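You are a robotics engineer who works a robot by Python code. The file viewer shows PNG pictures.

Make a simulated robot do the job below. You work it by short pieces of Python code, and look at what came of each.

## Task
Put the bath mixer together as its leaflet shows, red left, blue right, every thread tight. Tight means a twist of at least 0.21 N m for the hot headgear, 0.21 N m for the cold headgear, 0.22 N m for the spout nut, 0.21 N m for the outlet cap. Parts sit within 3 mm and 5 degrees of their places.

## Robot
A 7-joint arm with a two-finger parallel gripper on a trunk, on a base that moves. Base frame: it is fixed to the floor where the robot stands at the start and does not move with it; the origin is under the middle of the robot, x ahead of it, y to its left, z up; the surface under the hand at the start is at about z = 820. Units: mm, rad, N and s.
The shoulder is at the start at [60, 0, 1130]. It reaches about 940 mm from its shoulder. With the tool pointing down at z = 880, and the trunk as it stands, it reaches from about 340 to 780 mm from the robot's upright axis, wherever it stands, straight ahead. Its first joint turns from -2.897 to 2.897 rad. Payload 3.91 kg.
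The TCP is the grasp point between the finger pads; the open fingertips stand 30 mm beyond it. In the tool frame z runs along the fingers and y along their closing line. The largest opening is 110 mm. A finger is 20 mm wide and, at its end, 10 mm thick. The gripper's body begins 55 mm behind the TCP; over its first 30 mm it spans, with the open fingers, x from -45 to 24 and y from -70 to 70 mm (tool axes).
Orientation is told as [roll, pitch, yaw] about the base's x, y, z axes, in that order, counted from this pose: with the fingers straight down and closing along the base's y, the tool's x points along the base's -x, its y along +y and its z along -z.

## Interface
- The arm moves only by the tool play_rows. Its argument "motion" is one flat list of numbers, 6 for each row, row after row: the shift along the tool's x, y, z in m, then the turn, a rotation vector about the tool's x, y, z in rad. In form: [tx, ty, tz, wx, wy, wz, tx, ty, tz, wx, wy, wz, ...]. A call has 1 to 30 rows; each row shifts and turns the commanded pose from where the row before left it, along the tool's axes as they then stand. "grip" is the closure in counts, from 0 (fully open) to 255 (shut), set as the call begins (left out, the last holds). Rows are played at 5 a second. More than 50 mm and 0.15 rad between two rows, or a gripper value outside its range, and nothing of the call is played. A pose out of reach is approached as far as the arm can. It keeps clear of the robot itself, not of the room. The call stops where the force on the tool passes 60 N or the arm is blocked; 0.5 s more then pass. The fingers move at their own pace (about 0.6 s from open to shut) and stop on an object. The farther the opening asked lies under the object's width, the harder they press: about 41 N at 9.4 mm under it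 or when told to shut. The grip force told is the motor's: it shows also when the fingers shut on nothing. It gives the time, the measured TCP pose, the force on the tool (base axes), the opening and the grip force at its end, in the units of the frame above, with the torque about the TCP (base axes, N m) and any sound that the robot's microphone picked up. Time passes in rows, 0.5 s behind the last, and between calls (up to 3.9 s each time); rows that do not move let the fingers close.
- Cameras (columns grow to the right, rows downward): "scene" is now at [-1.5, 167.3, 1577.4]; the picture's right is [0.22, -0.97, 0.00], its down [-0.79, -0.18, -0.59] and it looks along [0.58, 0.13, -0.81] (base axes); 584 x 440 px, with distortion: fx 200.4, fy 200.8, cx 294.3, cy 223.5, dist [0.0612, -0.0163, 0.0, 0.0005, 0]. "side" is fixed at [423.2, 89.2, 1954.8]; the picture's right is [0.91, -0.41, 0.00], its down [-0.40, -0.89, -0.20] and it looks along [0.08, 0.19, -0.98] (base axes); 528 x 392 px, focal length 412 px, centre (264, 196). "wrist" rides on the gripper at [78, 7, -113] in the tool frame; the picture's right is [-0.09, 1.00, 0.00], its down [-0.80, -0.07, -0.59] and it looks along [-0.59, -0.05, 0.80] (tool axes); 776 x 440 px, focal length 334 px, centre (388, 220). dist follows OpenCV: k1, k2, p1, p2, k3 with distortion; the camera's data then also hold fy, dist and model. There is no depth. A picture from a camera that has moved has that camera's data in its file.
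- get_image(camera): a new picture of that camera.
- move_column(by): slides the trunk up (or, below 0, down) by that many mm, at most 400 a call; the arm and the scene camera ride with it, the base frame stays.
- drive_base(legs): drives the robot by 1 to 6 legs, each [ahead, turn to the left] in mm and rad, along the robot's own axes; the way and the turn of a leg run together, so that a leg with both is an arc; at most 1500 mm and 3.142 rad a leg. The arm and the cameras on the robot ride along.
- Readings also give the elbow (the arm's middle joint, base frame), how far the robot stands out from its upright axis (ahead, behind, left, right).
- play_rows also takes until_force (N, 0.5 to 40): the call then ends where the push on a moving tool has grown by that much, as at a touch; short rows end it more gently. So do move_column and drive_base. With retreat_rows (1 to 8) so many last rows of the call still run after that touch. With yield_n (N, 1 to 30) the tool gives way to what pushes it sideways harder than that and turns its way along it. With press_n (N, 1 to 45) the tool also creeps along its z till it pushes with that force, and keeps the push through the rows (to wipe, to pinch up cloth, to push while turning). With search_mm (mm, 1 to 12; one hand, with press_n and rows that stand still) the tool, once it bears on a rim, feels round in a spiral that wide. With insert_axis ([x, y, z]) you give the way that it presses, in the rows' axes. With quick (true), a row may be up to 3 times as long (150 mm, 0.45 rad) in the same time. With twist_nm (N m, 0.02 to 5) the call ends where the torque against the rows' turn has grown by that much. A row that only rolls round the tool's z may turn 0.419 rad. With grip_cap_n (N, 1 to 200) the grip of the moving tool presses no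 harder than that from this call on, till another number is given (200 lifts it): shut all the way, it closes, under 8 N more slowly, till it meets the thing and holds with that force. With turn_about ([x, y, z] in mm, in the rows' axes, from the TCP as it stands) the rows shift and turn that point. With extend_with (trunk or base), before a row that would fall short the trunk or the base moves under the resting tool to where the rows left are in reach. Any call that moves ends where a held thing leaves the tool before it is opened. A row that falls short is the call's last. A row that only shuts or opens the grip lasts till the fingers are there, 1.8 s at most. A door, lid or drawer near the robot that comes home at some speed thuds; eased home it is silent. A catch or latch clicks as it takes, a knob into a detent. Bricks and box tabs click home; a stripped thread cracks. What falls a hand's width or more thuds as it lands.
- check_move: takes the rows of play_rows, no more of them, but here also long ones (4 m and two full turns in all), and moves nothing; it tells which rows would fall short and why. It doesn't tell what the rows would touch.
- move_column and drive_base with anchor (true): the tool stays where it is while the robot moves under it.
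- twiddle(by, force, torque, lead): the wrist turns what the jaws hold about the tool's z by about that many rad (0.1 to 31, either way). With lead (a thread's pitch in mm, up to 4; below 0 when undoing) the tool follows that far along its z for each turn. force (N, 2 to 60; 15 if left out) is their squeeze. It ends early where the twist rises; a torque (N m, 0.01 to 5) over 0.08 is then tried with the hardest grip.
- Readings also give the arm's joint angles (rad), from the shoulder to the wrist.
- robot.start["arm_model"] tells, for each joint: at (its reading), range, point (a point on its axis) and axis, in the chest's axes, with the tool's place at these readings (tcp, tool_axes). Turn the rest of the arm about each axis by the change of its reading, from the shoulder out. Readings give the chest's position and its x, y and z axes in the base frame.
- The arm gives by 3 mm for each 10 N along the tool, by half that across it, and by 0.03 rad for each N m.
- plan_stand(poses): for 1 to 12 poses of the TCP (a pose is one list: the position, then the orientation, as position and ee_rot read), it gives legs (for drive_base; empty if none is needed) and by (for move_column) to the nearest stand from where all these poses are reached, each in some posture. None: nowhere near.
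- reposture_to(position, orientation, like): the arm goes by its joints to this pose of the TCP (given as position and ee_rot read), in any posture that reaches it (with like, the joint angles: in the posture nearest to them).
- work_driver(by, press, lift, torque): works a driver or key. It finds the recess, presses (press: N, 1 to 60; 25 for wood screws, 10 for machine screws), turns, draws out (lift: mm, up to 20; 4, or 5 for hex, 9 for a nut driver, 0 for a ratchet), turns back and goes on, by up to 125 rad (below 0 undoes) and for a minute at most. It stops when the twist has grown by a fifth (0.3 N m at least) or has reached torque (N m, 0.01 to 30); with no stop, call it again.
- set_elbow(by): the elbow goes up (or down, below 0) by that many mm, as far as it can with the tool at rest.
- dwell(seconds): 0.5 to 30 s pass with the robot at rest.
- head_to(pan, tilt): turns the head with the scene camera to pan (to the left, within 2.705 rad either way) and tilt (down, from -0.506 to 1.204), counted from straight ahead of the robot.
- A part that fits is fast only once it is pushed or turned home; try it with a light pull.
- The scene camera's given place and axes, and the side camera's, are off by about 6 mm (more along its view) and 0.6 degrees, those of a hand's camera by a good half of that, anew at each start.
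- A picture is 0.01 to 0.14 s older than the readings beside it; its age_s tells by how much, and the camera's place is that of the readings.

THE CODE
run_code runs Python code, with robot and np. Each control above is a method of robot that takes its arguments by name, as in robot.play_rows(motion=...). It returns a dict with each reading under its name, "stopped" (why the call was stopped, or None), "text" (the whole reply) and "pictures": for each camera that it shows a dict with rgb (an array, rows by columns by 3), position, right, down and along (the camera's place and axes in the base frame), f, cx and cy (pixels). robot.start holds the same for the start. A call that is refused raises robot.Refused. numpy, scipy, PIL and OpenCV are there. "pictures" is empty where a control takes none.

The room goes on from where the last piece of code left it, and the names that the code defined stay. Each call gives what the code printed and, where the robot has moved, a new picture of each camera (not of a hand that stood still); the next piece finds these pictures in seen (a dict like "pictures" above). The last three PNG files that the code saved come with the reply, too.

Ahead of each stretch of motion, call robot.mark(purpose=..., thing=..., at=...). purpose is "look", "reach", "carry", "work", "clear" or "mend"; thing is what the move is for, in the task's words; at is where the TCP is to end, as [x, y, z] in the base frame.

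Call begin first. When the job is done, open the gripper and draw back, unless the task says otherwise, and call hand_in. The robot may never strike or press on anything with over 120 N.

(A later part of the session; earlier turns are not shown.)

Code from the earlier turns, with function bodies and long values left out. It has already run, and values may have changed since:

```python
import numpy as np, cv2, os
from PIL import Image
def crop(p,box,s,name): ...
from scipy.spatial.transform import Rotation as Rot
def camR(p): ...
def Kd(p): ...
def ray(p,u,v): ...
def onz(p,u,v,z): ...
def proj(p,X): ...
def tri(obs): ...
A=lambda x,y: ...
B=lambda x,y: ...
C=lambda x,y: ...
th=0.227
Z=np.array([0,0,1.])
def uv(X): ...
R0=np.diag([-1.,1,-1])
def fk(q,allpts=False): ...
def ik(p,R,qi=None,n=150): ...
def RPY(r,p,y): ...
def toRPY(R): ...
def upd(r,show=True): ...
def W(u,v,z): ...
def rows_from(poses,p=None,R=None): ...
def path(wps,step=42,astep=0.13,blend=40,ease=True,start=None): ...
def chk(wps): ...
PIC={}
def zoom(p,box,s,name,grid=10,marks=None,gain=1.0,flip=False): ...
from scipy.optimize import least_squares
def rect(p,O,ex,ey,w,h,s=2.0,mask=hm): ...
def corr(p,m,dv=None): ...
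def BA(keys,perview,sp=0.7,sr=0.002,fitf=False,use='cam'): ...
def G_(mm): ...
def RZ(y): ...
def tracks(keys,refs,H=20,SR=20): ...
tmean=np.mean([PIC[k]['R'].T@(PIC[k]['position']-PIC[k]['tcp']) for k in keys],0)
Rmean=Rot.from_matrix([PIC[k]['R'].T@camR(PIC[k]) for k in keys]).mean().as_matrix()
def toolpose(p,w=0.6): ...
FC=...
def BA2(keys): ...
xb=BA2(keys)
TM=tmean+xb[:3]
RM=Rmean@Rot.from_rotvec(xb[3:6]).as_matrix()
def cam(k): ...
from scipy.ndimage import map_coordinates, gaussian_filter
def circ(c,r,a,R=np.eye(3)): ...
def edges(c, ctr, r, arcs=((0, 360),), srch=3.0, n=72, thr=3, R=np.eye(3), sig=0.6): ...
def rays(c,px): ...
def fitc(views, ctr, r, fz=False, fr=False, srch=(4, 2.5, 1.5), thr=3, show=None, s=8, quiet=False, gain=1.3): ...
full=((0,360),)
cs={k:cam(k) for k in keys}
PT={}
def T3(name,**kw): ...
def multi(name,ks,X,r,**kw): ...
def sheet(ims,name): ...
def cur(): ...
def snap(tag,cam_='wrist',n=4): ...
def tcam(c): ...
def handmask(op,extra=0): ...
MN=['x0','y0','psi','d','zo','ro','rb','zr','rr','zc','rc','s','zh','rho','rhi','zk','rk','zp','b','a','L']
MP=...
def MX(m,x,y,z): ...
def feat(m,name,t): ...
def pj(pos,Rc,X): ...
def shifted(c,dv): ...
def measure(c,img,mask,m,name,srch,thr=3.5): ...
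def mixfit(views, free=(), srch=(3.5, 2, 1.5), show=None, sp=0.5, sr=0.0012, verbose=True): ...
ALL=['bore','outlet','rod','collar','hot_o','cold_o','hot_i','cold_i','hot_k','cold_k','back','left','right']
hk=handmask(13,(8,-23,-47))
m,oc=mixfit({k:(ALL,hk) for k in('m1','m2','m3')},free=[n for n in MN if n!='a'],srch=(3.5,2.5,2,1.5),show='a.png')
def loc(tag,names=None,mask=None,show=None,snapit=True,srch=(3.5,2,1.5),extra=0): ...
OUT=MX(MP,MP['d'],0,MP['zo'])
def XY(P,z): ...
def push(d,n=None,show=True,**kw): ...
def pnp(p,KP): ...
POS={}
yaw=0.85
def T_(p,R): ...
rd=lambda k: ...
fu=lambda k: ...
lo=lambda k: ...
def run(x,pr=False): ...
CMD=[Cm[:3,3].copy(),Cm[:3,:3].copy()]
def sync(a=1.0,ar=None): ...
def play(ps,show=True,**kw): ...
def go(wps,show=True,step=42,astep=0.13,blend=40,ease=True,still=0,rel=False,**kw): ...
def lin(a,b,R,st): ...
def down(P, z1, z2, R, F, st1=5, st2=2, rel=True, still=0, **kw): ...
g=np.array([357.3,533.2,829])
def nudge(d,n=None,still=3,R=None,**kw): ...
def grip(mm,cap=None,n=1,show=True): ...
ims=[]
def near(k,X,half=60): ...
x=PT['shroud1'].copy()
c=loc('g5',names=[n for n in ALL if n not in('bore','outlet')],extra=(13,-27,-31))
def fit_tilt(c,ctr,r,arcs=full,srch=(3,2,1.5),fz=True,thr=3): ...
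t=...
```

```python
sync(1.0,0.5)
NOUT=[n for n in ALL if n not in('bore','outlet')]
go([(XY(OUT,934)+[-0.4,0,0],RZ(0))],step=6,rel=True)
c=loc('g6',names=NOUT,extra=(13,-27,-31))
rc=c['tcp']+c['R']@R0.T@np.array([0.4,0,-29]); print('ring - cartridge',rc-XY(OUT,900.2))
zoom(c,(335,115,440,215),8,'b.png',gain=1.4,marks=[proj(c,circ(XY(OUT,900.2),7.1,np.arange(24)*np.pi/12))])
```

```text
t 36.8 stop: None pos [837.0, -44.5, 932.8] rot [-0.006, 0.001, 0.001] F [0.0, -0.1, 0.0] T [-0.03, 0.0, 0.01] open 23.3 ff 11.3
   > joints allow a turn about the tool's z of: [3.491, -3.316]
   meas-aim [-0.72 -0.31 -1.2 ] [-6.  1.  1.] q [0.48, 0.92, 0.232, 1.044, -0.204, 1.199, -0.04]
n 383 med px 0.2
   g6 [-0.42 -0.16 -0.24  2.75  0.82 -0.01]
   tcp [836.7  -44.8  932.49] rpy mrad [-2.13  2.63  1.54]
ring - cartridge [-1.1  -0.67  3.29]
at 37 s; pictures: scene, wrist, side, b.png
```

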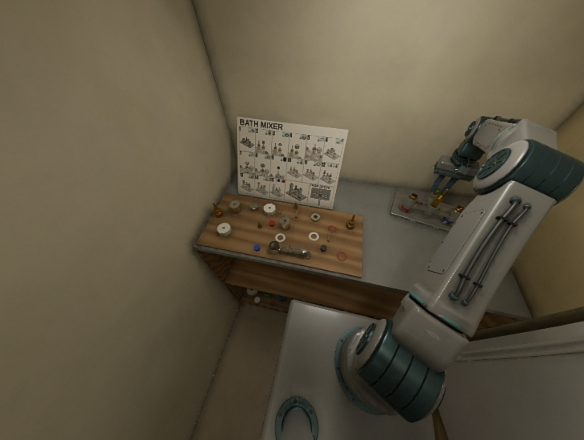

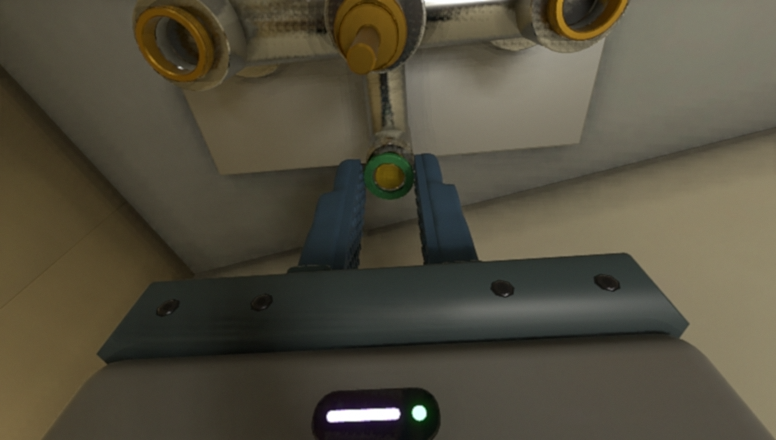

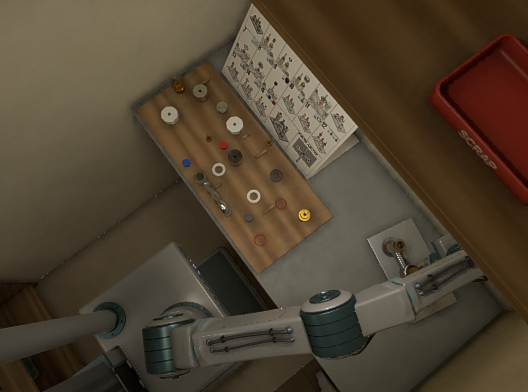

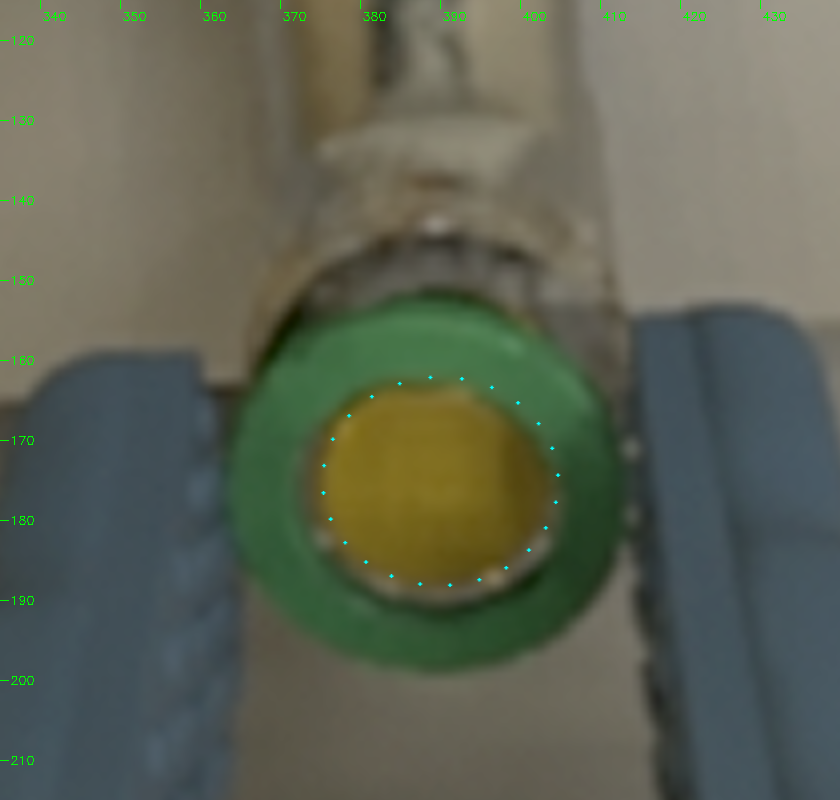

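```python
a=CMD[0]+[0.9,0.4,-0.8]
ps=[(a,CMD[1]),(a,CMD[1])]+lin(a,a-14*Z,CMD[1],1.5)
play(ps,until_force=2.5)
c=loc('g7',names=NOUT,extra=(13,-27,-31))
rc=c['tcp']+c['R']@R0.T@np.array([0.4,0,-29]); print('ring - outlet',rc-OUT)
zoom(c,(335,115,440,215),8,'b.png',gain=1.4,marks=[proj(c,circ(XY(OUT,900.2),7.1,np.arange(24)*np.pi/12))])
```

```text
t 39.6 stop: stopped in row 12: the force on the tool changed by as much as was asked; the commanded pose now lies on the row's line, as far along as the tool got pos [837.2, -42.2, 921.8] rot [-0.006, 0.001, 0.001] F [-0.3, -0.1, 0.8] T [0.01, -0.01, -0.03] open 23.3 ff 11.0
   > joints allow a turn about the tool's z of: [3.491, -3.316]
   > stopped in row 12: the force on the tool changed by as much as was asked; the commanded pose now lies on the row's line, as far along as the tool got
n 377 med px 0.24
   g7 [ 0.46 -1.03 -0.28  2.27  0.74 -1.15]
   tcp [838.09 -42.72 921.76] rpy mrad [-2.43  2.39  2.31]
ring - outlet [0.3  1.4  3.07]
at 40 s; pictures: scene, wrist, side, b.png
```

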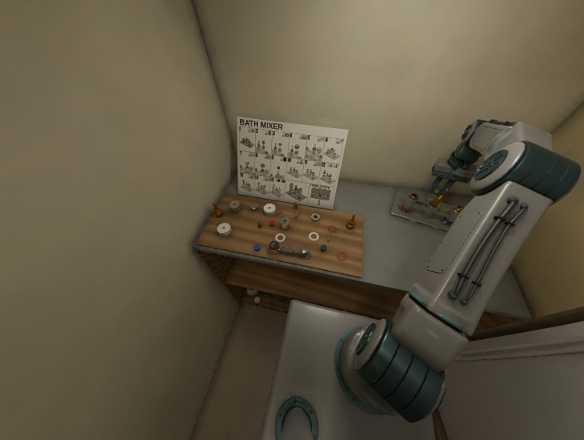

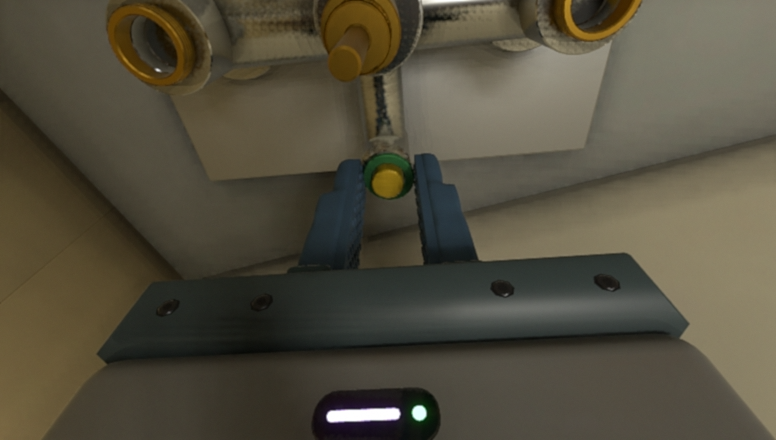

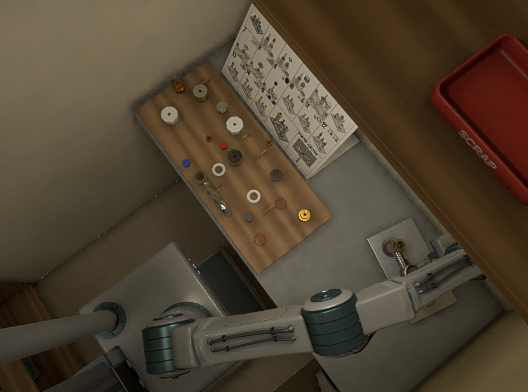

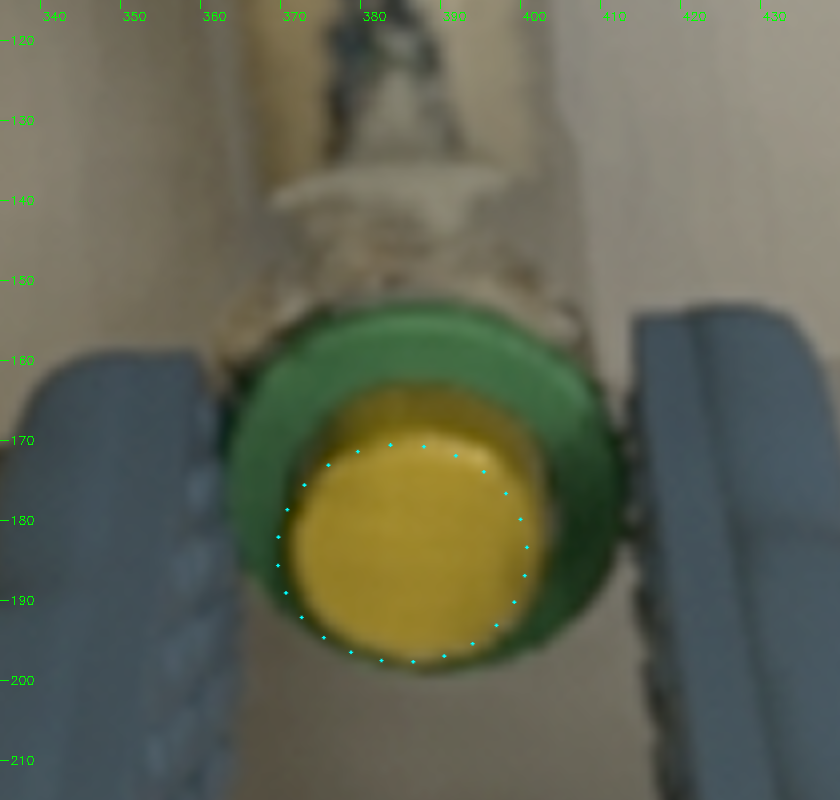

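```python
CMD[0]=cur()[0]; sync(0,0.5)
robot.mark(purpose='clear',thing='green ring',at=XY(OUT,960).tolist())
grip(33)
g=POS['cap']; yaw=0.6
robot.mark(purpose='reach',thing='outlet cap',at=XY(g,866).tolist())
go([(XY(OUT,962),RZ(0))],step=25)
c=loc('g8',names=NOUT)
zoom(c,(335,95,440,195),8,'b.png',gain=1.4,marks=[proj(c,circ(XY(OUT,900.2),7.1,np.arange(24)*np.pi/12)),proj(c,circ(XY(OUT,891.7),12,np.arange(24)*np.pi/12))])
zoom(cs['m1'],(100,60,776,300),2.5,'a.png',gain=1.4,marks=[proj(cs['m1'],np.array([W(u,v,820) for v in range(-450,120,10) for u in (890,910)]))])
```

```text
t 40.2 stop: None pos [837.2, -42.2, 921.6] rot [-0.006, 0.003, 0.001] F [-0.8, -0.5, -0.1] T [-0.01, 0.03, 0.0] open 32.9 ff 0.1
   > mean force: [0.0, 0.06, 0.29]
   > joints allow a turn about the tool's z of: [3.491, -3.316]
t 41.2 stop: None pos [838.2, -42.8, 962.2] rot [-0.006, 0.001, 0.001] F [-0.5, -0.1, -0.5] T [0.0, -0.02, -0.02] open 32.9 ff 0.1
   > joints allow a turn about the tool's z of: [3.316, -3.316]
   meas-aim [0.08 1.39 0.2 ] [-6.  1.  1.] q [0.473, 0.901, 0.23, 0.993, -0.194, 1.267, -0.047]
n 387 med px 0.2
   g8 [ 0.3  -1.2   0.19  2.04  0.82 -1.01]
   tcp [838.45 -43.85 962.79] rpy mrad [-2.58  2.59  2.35]
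at 41 s; pictures: scene, wrist, side, b.png, a.png
```

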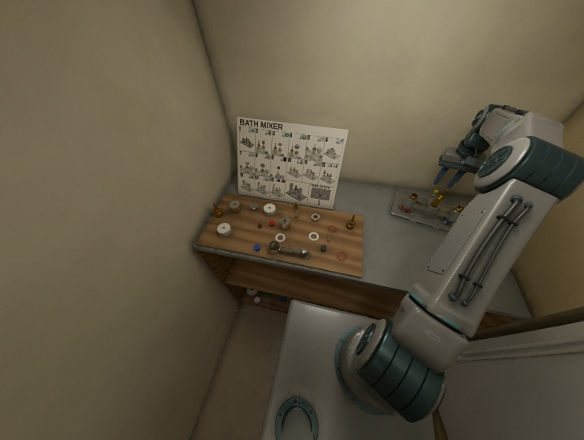

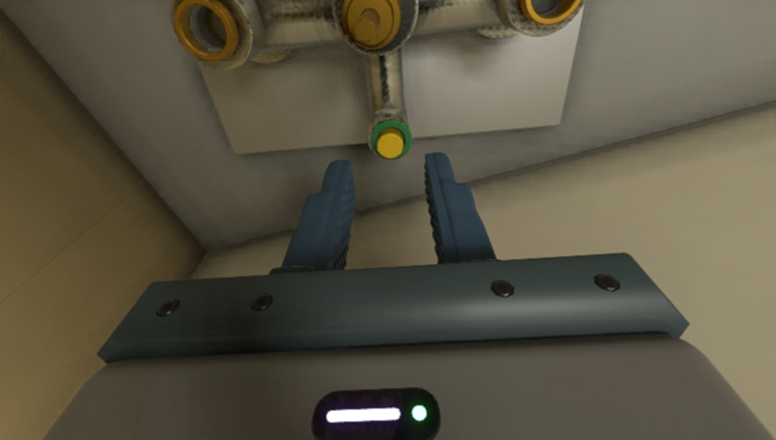

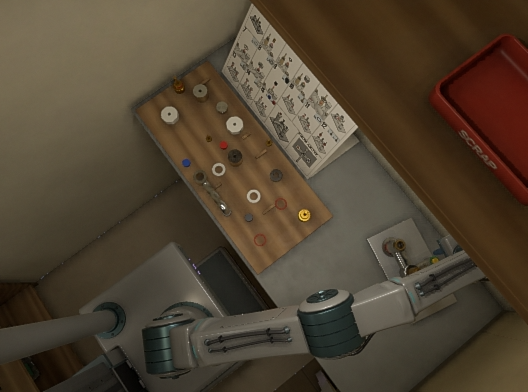

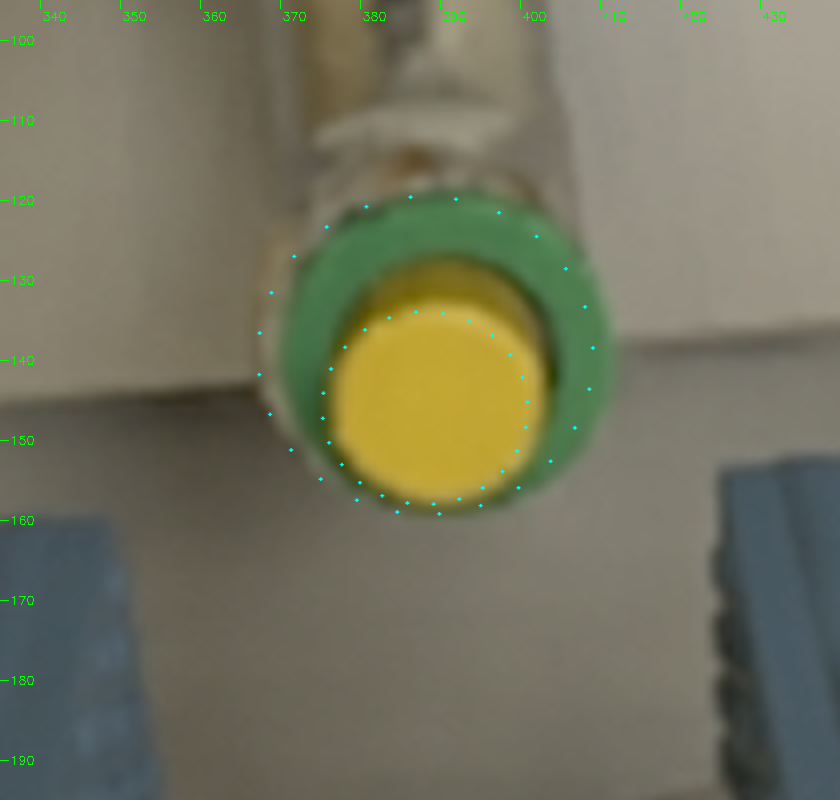

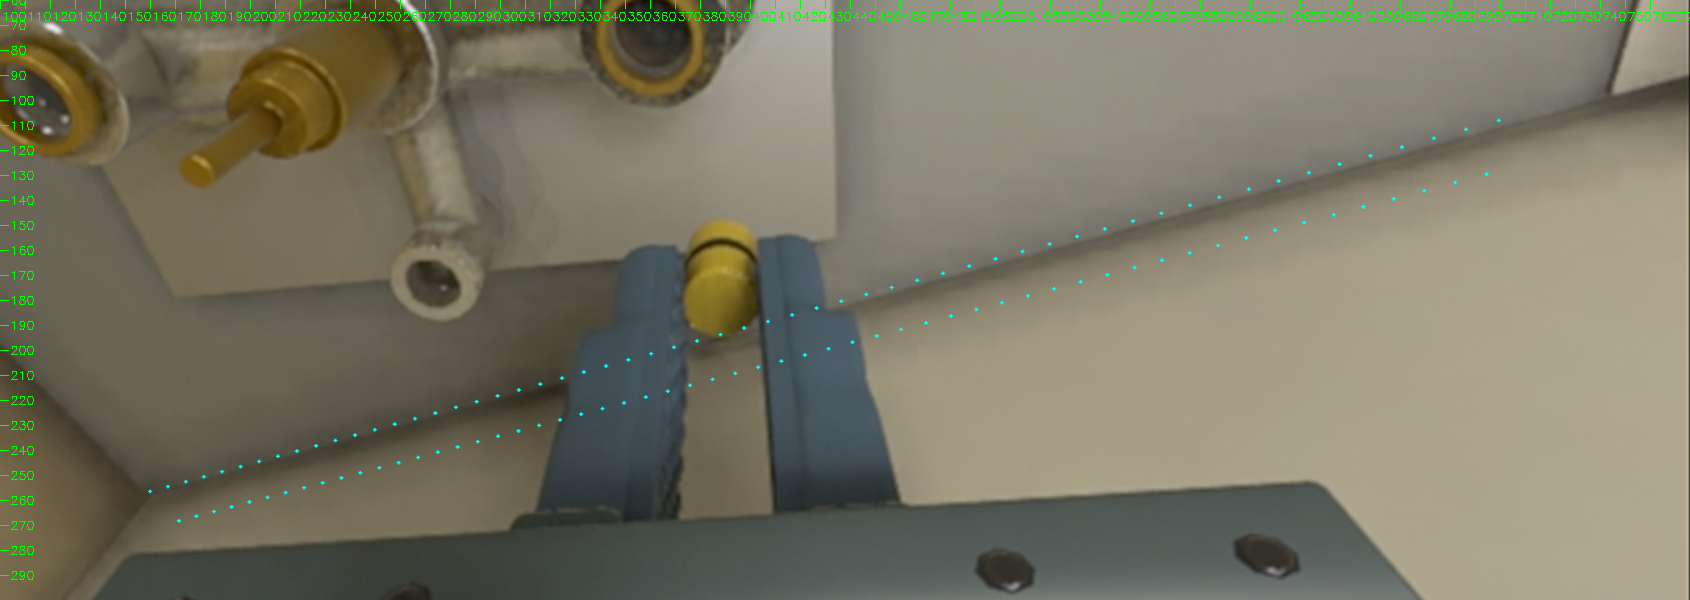

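```python
def enh(im,lo=1,hi=99):
    g=cv2.GaussianBlur(im,(0,0),2).astype(float); a,b=np.percentile(g,lo),np.percentile(g,hi); return np.clip((g-a)/(b-a)*255,0,255).astype(np.uint8)
ims=[]
for k,box in(('m1',(20,220,180,400)),('m2',(100,200,260,380)),('g8',(90,200,250,380))):
    c=cs[k]; mk=[proj(c,np.array([W(u,v,z) for z in range(820,1000,8)])) for u,v in((892,-452),)]
    ims.append(zoom(c,box,4,None,gain=1.8,marks=mk))
Image.fromarray(np.hstack(ims)).save('a.png')
s=snap('sc4','scene',8)
zoom(s,(400,90,520,220),9,'b.png',gain=1.5)
```

```text
at 41 s; pictures: a.png, b.png
```

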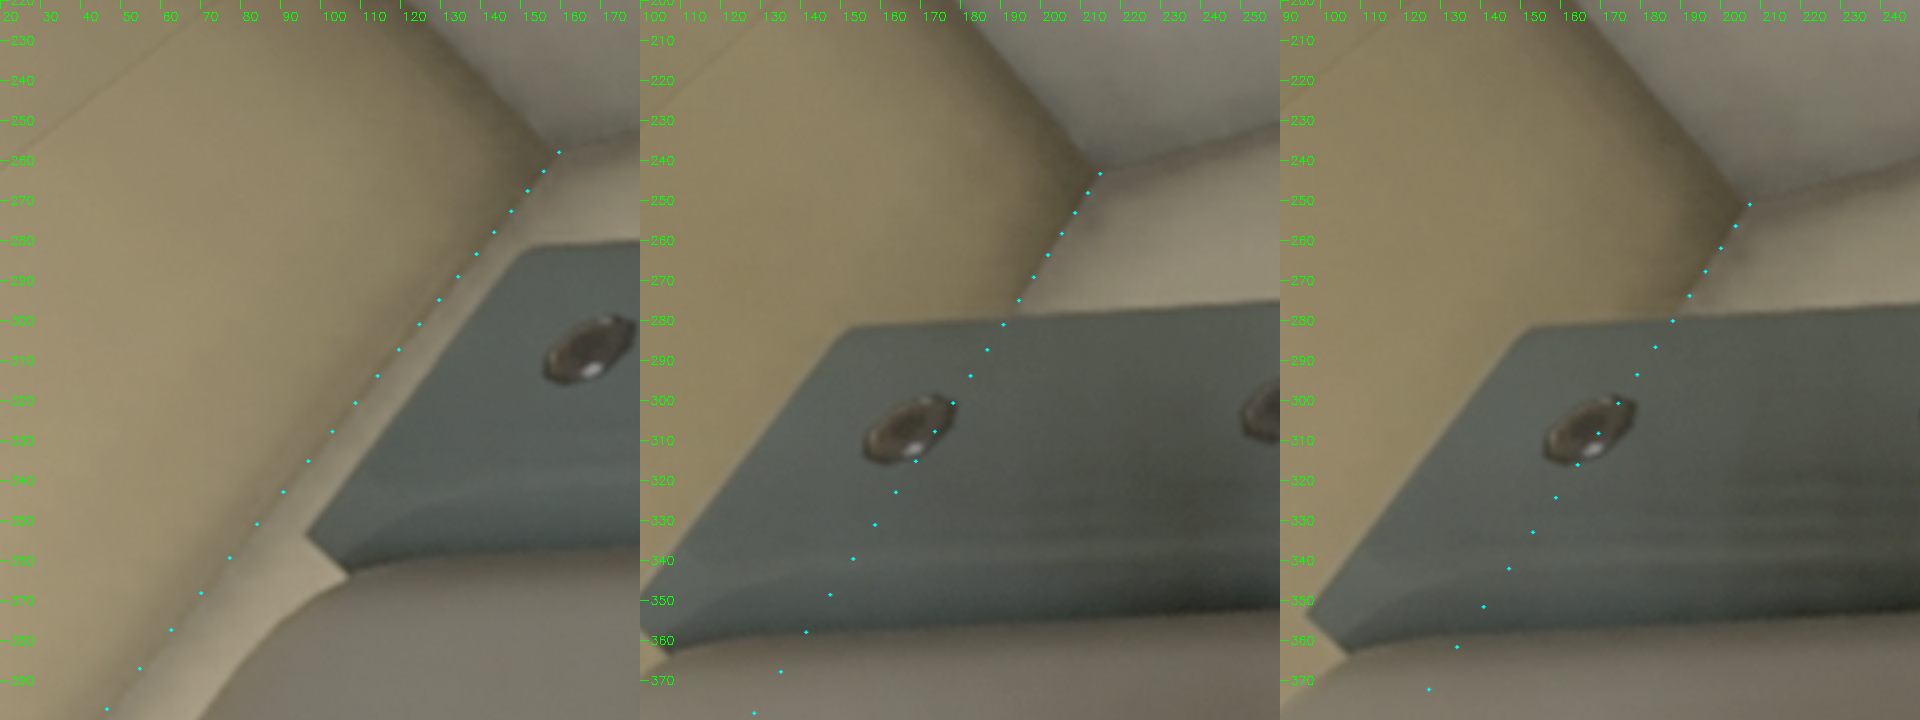

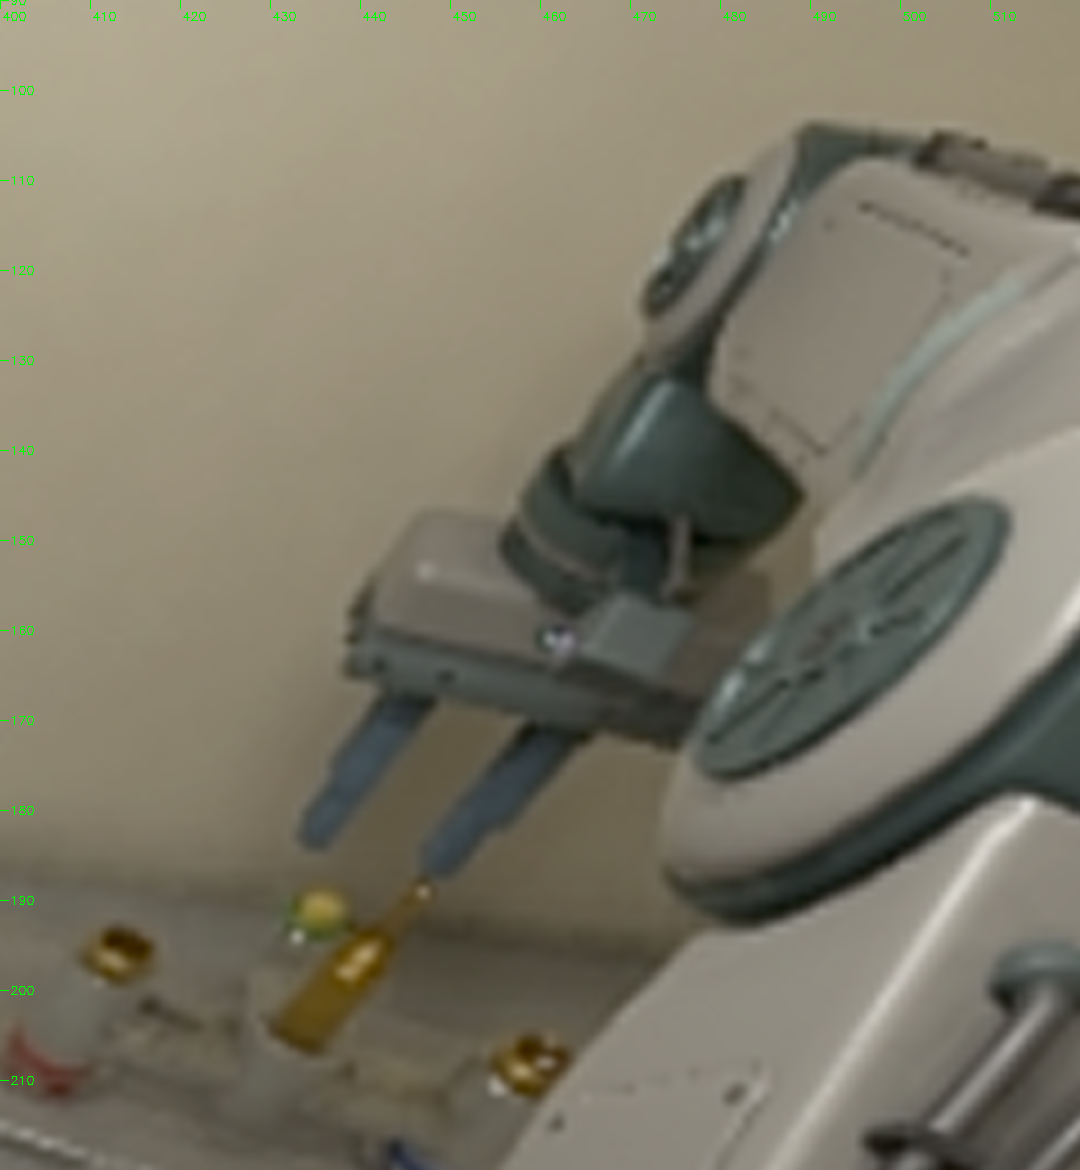

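```python
sync(0.6,0.2)
g=POS['cap']; yaw=0.9
robot.mark(purpose='reach',thing='outlet cap',at=XY(g,866).tolist())
go([(np.array([815,30,980.]),RZ(0.1)),(XY(g,945)+[5,-35,0],RZ(yaw)),(XY(g,902),RZ(yaw))],blend=25,grip=G_(46))
c=snap('c1')
x=fitc([(c,full),(cs['y1'],full)],g,16,srch=(5,3,1.5),show='a.png',s=6);print('tool',c['tcp'],c['R'].T@(x[:3]-c['tcp']))
```

```text
t 45.5 stop: None pos [514.1, 594.0, 901.9] rot [-0.003, 0.004, 0.902] F [0.1, 0.1, -0.3] T [0.0, -0.02, 0.0] open 46.2 ff 0.1
   > joints allow a turn about the tool's z of: [3.316, -3.665]
   meas-aim [ 0.59  1.49 -0.1 ] [-5.    0.13  2.01] q [-0.548, 0.911, 0.463, 1.225, -0.408, 1.1, 0.361]
circle [512.81 594.88 846.04] dia 31.3 med res px 0.31 [64, 54]
tool [513.46 595.24 901.79] [ 0.48  0.39 55.74]
at 45 s; pictures: scene, wrist, side, a.png
```

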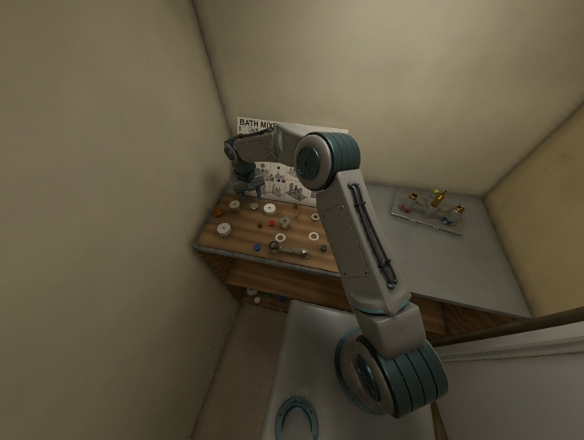

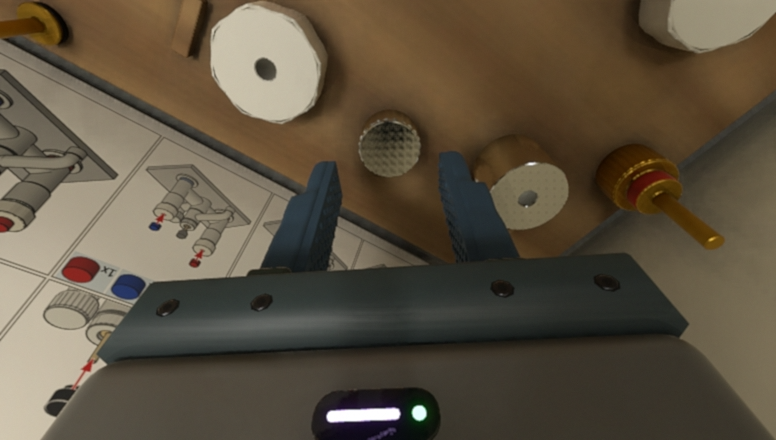

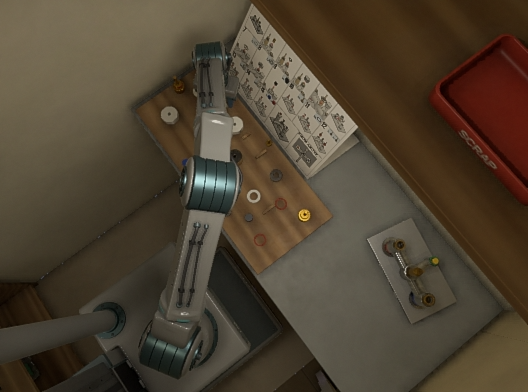

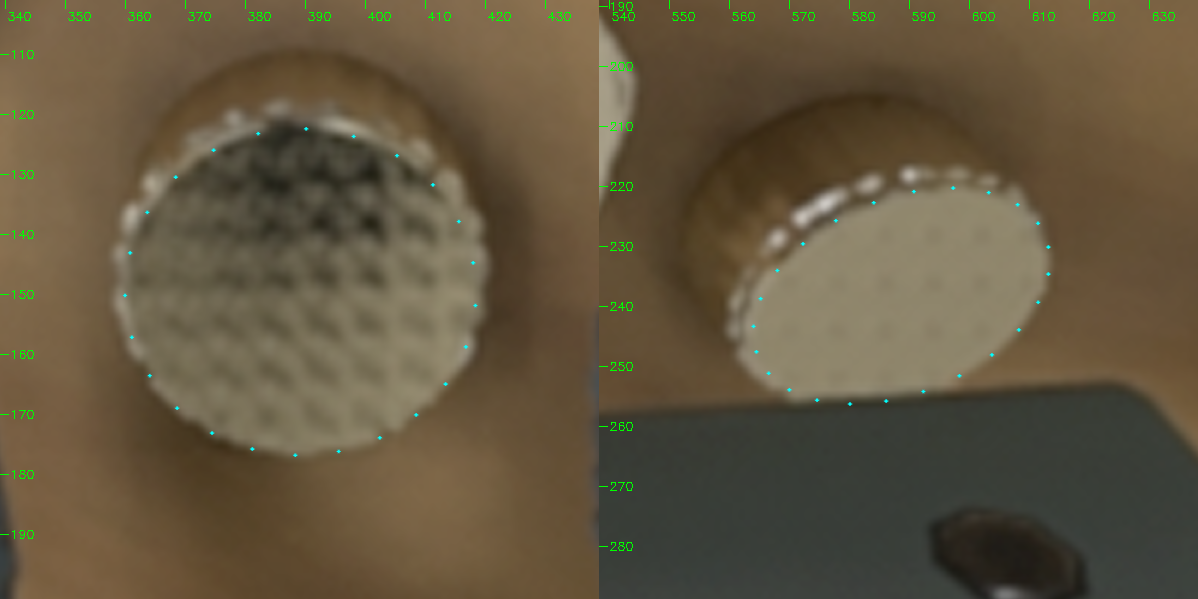

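```python
xb_=fitc([(c,near('c1',x[:3],55)),(cs['y1'],near('y1',x[:3],55))],XY(x,829),16.3,srch=(3,2,1.5))
xb_=fitc([(c,near('c1',x[:3],65))],XY(x,829.2),16.3,fz=True,srch=(3,2,1.5))
g=np.array([x[0],x[1],846.5])
go([(XY(g,865),RZ(yaw))],step=18,rel=True,grip=G_(43))
c=snap('c2')
x=fitc([(c,full)],g,15.6,fz=True,srch=(3,2,1.5),show='a.png');d=c['R'].T@(x[:3]-c['tcp']);print('tool',c['tcp'],d)
if np.linalg.norm(d[:2])<1.8:
    grip(0,cap=15); c=snap('c3'); x=fitc([(tcam(c),((20,160),(200,340)))],[0,0,-d[2]],15.6,fz=True,srch=(3,2,1.5),show='b.png')
```

```text
circle [513.55 595.84 827.96] dia 35.49 med res px 0.2 [21, 17]
circle [512.63 594.97 829.2 ] dia 33.98 med res px 0.09 [24]
t 46.6 stop: None pos [512.4, 594.2, 864.7] rot [-0.003, 0.004, 0.902] F [0.0, -0.1, -0.4] T [0.01, -0.04, 0.0] open 43.3 ff 0.1
   > joints allow a turn about the tool's z of: [3.316, -3.665]
   meas-aim [-0.41 -0.68 -0.3 ] [-5.    0.13  2.01] q [-0.557, 0.956, 0.443, 1.246, -0.422, 1.031, 0.372]
circle [512.97 594.47 846.5 ] dia 31.37 med res px 0.2 [69]
tool [513.3  594.5  864.71] [ 0.16  0.27 18.21]
t 47.9 stop: None pos [513.2, 593.6, 864.5] rot [-0.003, 0.004, 0.902] F [-0.3, -0.8, 1.0] T [-0.03, 0.01, -0.02] open 31.0 ff 12.4
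   > mean force: [-0.23, -0.31, 0.51]
   > joints allow a turn about the tool's z of: [3.316, -3.665]
circle [ -0.6    0.08 -18.21] dia 31.17 med res px 0.14 [52]
at 48 s; pictures: scene, wrist, side, a.png, b.png
```

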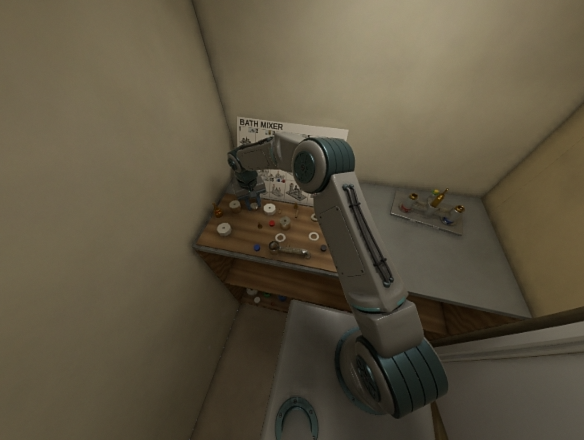

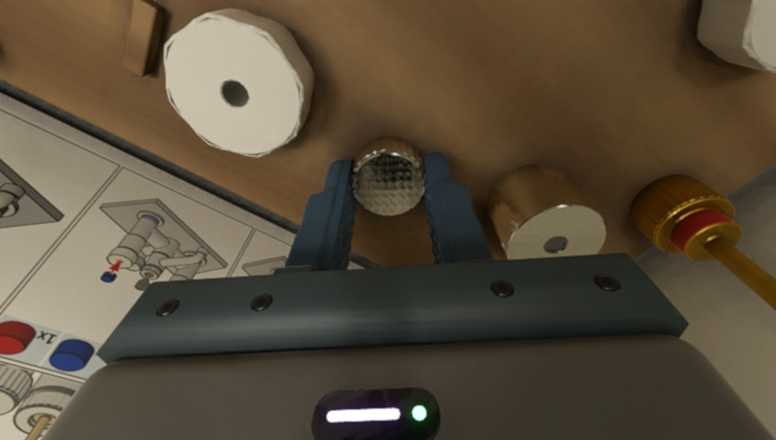

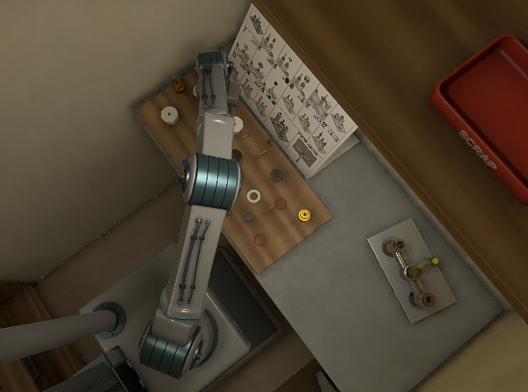

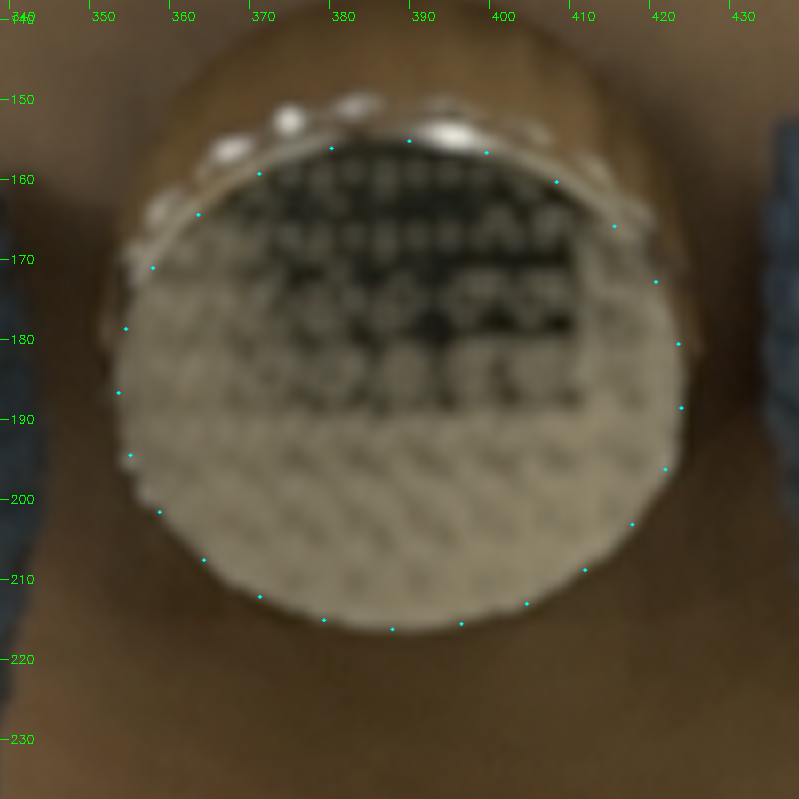

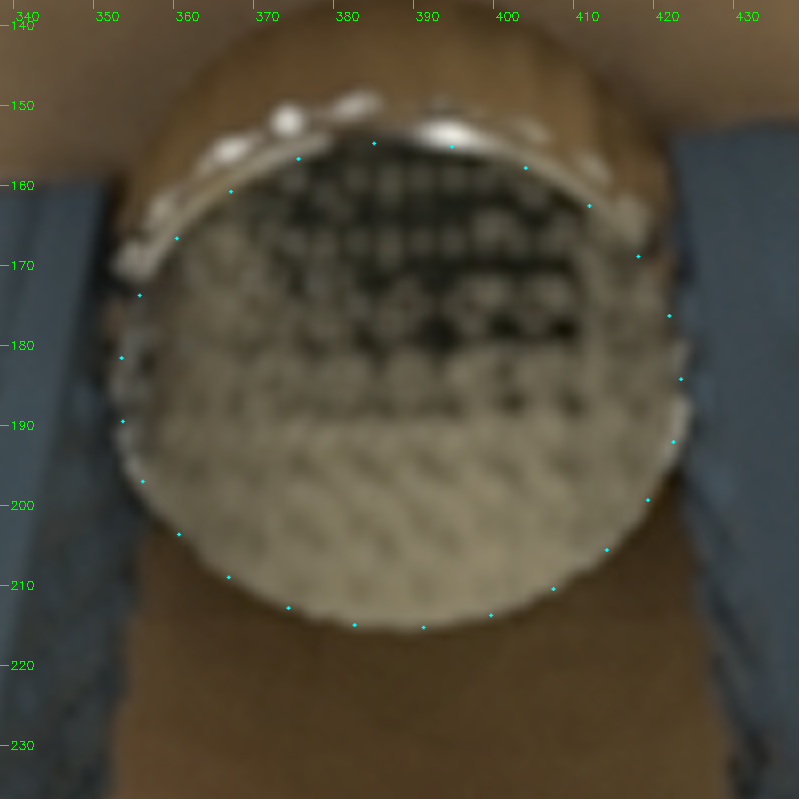

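```python
sync(0.6,0.2)
YA=th+0.8; YB=th-0.8
robot.mark(purpose='carry',thing='outlet cap',at=XY(OUT,926).tolist())
go([(XY(g,950),RZ(yaw)),(np.array([812,55,980.]),RZ(YA)),(XY(OUT,965)+[0,8,0],RZ(YA)),(XY(OUT,942),RZ(YA))],blend=25)
c=loc('c4',names=NOUT,extra=(18,-17,-37),show='a.png')
t=tcam(c); xt=fitc([(t,((20,160),(200,340)))],[-.6,0,-18.2],15.6,fz=True,srch=(3,2,1.5))
rc=c['tcp']+c['R']@R0.T@np.array([xt[0],xt[1],-35.4]); print('cap bottom - outlet',rc-OUT)
```

```text
t 52.6 stop: None pos [840.1, -47.0, 941.5] rot [0.004, 0.001, 1.028] F [-0.4, 1.0, -0.3] T [0.02, -0.01, -0.01] open 31.0 ff 12.1
   > joints allow a turn about the tool's z of: [4.363, -2.269]
   meas-aim [ 1.98 -2.81 -0.5 ] [1.21 3.94 1.  ] q [0.585, 0.953, 0.459, 1.014, -0.389, 1.255, -0.983]
n 243 med px 0.36
   c4 [-0.53 -0.77 -1.61  1.59 -0.46  0.18]
   tcp [839.13 -46.94 939.88] rpy mrad [   4.53   -0.77 1028.39]
circle [ -0.68   0.11 -18.2 ] dia 31.09 med res px 0.18 [50]
cap bottom - outlet [ 0.45 -3.17 14.8 ]
at 53 s; pictures: scene, wrist, side, a.png
```

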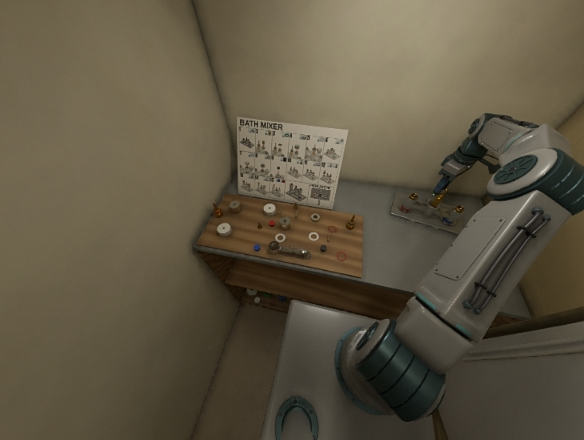

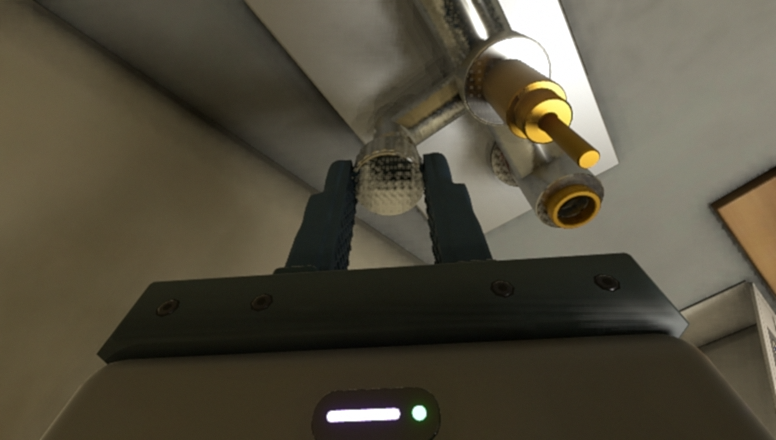

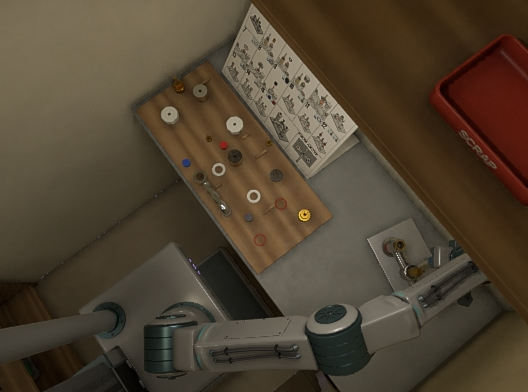

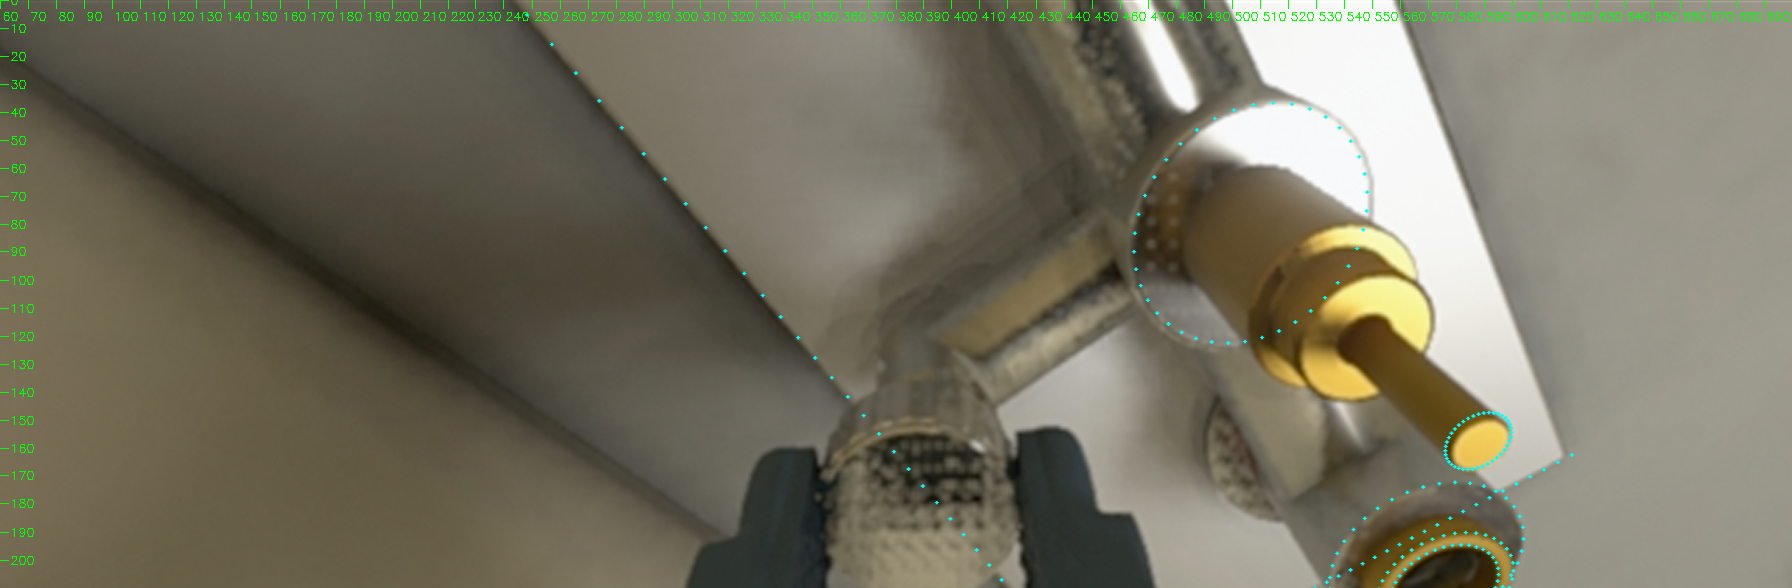

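```python
_feat=feat
def feat(m,name,t):
    a=t*2*np.pi
    if name=='sh': return MX(m,m['rs']*np.cos(a),m['rs']*np.sin(a),m['zs'])
    if name=='tt': return MX(m,m['rt']*np.cos(a),m['rt']*np.sin(a),m['zt'])
    return _feat(m,name,t)
ims=[]
for k in('m1','m2','m3'): cs[k]=oc[k]
X=T3('tt',c4=(544,120.5),m1=(207,107.5),m2=(356,41)); ims.append(multi('tt',dict(c4=full,m1=full,m2=full),X,8.5,srch=(4,2,1.5)))
X=XY(PT['tt'],X[2]-10); ims.append(multi('sh',dict(c4=((-80,0),(110,170)),m1=((220,420),),m2=((170,370),)),X,11,srch=(4,2,1.5)))
sheet(ims,'a.png')
MP.update(zt=PT['tt'][2],rt=PT['tt'][3],zs=PT['sh'][2],rs=PT['sh'][3],a=46)
def bigfit(views,free,srch=(3,2,1.5),fitmount=True):
    global TM,RM
    m=dict(MP); tags=list(views); base={k:toolpose(PIC[k]) for k in tags}; nf=len(free)
    imgs={k:gaussian_filter(PIC[k]['rgb'].astype(float),(.6,.6,0)) for k in tags}
    x=np.r_[[m[f] for f in free],TM-tmean,Rot.from_matrix(Rmean.T@RM).as_rotvec(),xb[9:12],np.zeros(6*len(tags))]
    for j,k in enumerate(tags):
        x[nf+9+6*j:][:6]=np.r_[cs[k]['tcp']-base[k][0],Rot.from_matrix(cs[k]['R']@base[k][1].T).as_rotvec()]
    def cams(x):
        tm=tmean+x[nf:nf+3];Rm=Rmean@Rot.from_rotvec(x[nf+3:nf+6]).as_matrix();o={}
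        for j,k in enumerate(tags):
            dv=x[nf+9+6*j:][:6];Rt=Rot.from_rotvec(dv[3:]).as_matrix()@base[k][1];t=base[k][0]+dv[:3];Rc=Rt@Rm
            o[k]=dict(rgb=PIC[k]['rgb'],position=t+Rt@tm,right=Rc[:,0],down=Rc[:,1],along=Rc[:,2],f=334.,cx=388.,cy=220.,tcp=t,R=Rt,Rc=Rc)
        return tm,Rm,o
    for s_ in srch:
        m.update(zip(free,x)); o_=cams(x)[2]
        ME={k:{n:measure(o_[k],imgs[k],views[k][1],m,n,s_) for n in views[k][0]} for k in tags}
        def res(x):
            mm=dict(m);mm.update(zip(free,x));tm,Rm,cc=cams(x);o=[]
            for k in tags:
                for n,E in ME[k].items():
                    if len(E): o.append(((pj(cc[k]['position'],cc[k]['Rc'],feat(mm,n,E[:,0]))-E[:,1:3])*E[:,3:]).sum(1))
            o=np.concatenate(o);res.o=o;o=np.sign(o)*np.sqrt(np.log1p((o/0.35)**2))*0.35/0.7;fx=x[nf+6:nf+9];fr=[]
            for sx,sy,op,u,v in FC:
                Xc=(np.array([sx*(10+fx[0]),sy*(op/2+fx[1]),30+fx[2]])-tm)@Rm; fr+=list(Xc[:2]/Xc[2]*334+[388,220]-[u,v])
            return np.r_[o,np.array(fr)/0.35,fx/[1,1,0.8],(x[nf:nf+3]-xb[:3])/1.0,(x[nf+3:nf+6]-xb[3:6])/0.003,(x[nf+9:].reshape(-1,6)/[.5,.5,.5,.0011,.0011,.0011]).ravel(),[(x[i]-MP[f])/(3 if f!='psi' else .05) for i,f in enumerate(free)]]
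        so=least_squares(res,x,x_scale='jac');x=so.x;res(x)
    m.update(zip(free,x));tm,Rm,cc=cams(x);cov=np.linalg.pinv(so.jac.T@so.jac)
    print('med',np.median(np.abs(res.o)).round(3),'mount',x[nf:nf+3],x[nf+3:nf+6]*1e3,'finger',x[nf+6:nf+9],'sd',np.sqrt(np.diag(cov))[nf:nf+6]*[1,1,1,1e3,1e3,1e3])
    for j,k in enumerate(tags): print('  ',k,x[nf+9+6*j:][:6]*[1,1,1,1e3,1e3,1e3],cc[k]['tcp'])
    print({f:round(float(m[f]),4 if f=='psi' else 2) for f in free})
    return m,tm,Rm,cc
NOUT=NOUT+['tt','sh']
vw={'m1':(ALL+['tt','sh'],hk),'m2':(ALL+['tt','sh'],hk),'m3':(NOUT,hk),'m4':(NOUT,hk),'g5':(NOUT,handmask(24,(13,-27,-31))),'g8':(NOUT,handmask(33)),'c4':(NOUT+['front'],handmask(31,(18,-17,-37)))}
BF=bigfit(vw,MN+['zt','rt','zs','rs'])
```

```text
tt [774.01 -45.16 938.24] [ 743.99 -218.2 ] [0.6  0.32 0.55]
tt: circle [773.72 -44.9  939.86] dia 15.38 med res px 0.28 [63, 61, 56]
sh: circle [773.82 -45.06 928.59] dia 21.3 med res px 0.22 [28, 39, 32]
med 0.198 mount [-2.55 -0.98  2.45] [ 2.17  1.29 -0.49] finger [-0.59  0.97  0.43] sd [0.25 0.15 0.6  0.66 0.91 1.09]
   m1 [ 0.52 -0.48  0.16 -0.15  1.2   0.68] [804.68  43.85 997.87]
   m2 [ 0.02 -0.23  0.77  0.1  -0.65 -0.11] [828.2  -36.09 990.95]
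   m3 [ 0.09  0.76 -0.57  0.28 -0.41  0.49] [837.02 -43.17 942.18]
   m4 [-0.47  0.37  0.06  0.7  -0.33 -0.39] [838.59 -44.54 924.14]
   g5 [-0.    1.47 -0.31 -0.21  0.19 -0.43] [838.76 -45.55 945.34]
   g8 [ 0.41 -1.    0.19 -0.15  0.44 -0.71] [838.56 -43.66 962.79]
   c4 [-0.56 -0.88 -0.49  0.29 -0.1   0.62] [839.1  -47.04 941.  ]
{'x0': 773.81, 'y0': -44.78, 'psi': 0.0122, 'd': 64.08, 'zo': 890.33, 'ro': 12.09, 'rb': 7.99, 'zr': 968.11, 'rr': 2.98, 'zc': 891.6, 'rc': 18.79, 's': 74.99, 'zh': 906.8, 'rho': 11.89, 'rhi': 9.9, 'zk': 897.79, 'rk': 17.98, 'zp': 832.38, 'b': 88.93, 'a': 46.0, 'L': 123.75, 'zt': 940.43, 'rt': 7.63, 'zs': 929.99, 'rs': 10.71}
at 53 s; pictures: t.png, a.png
```

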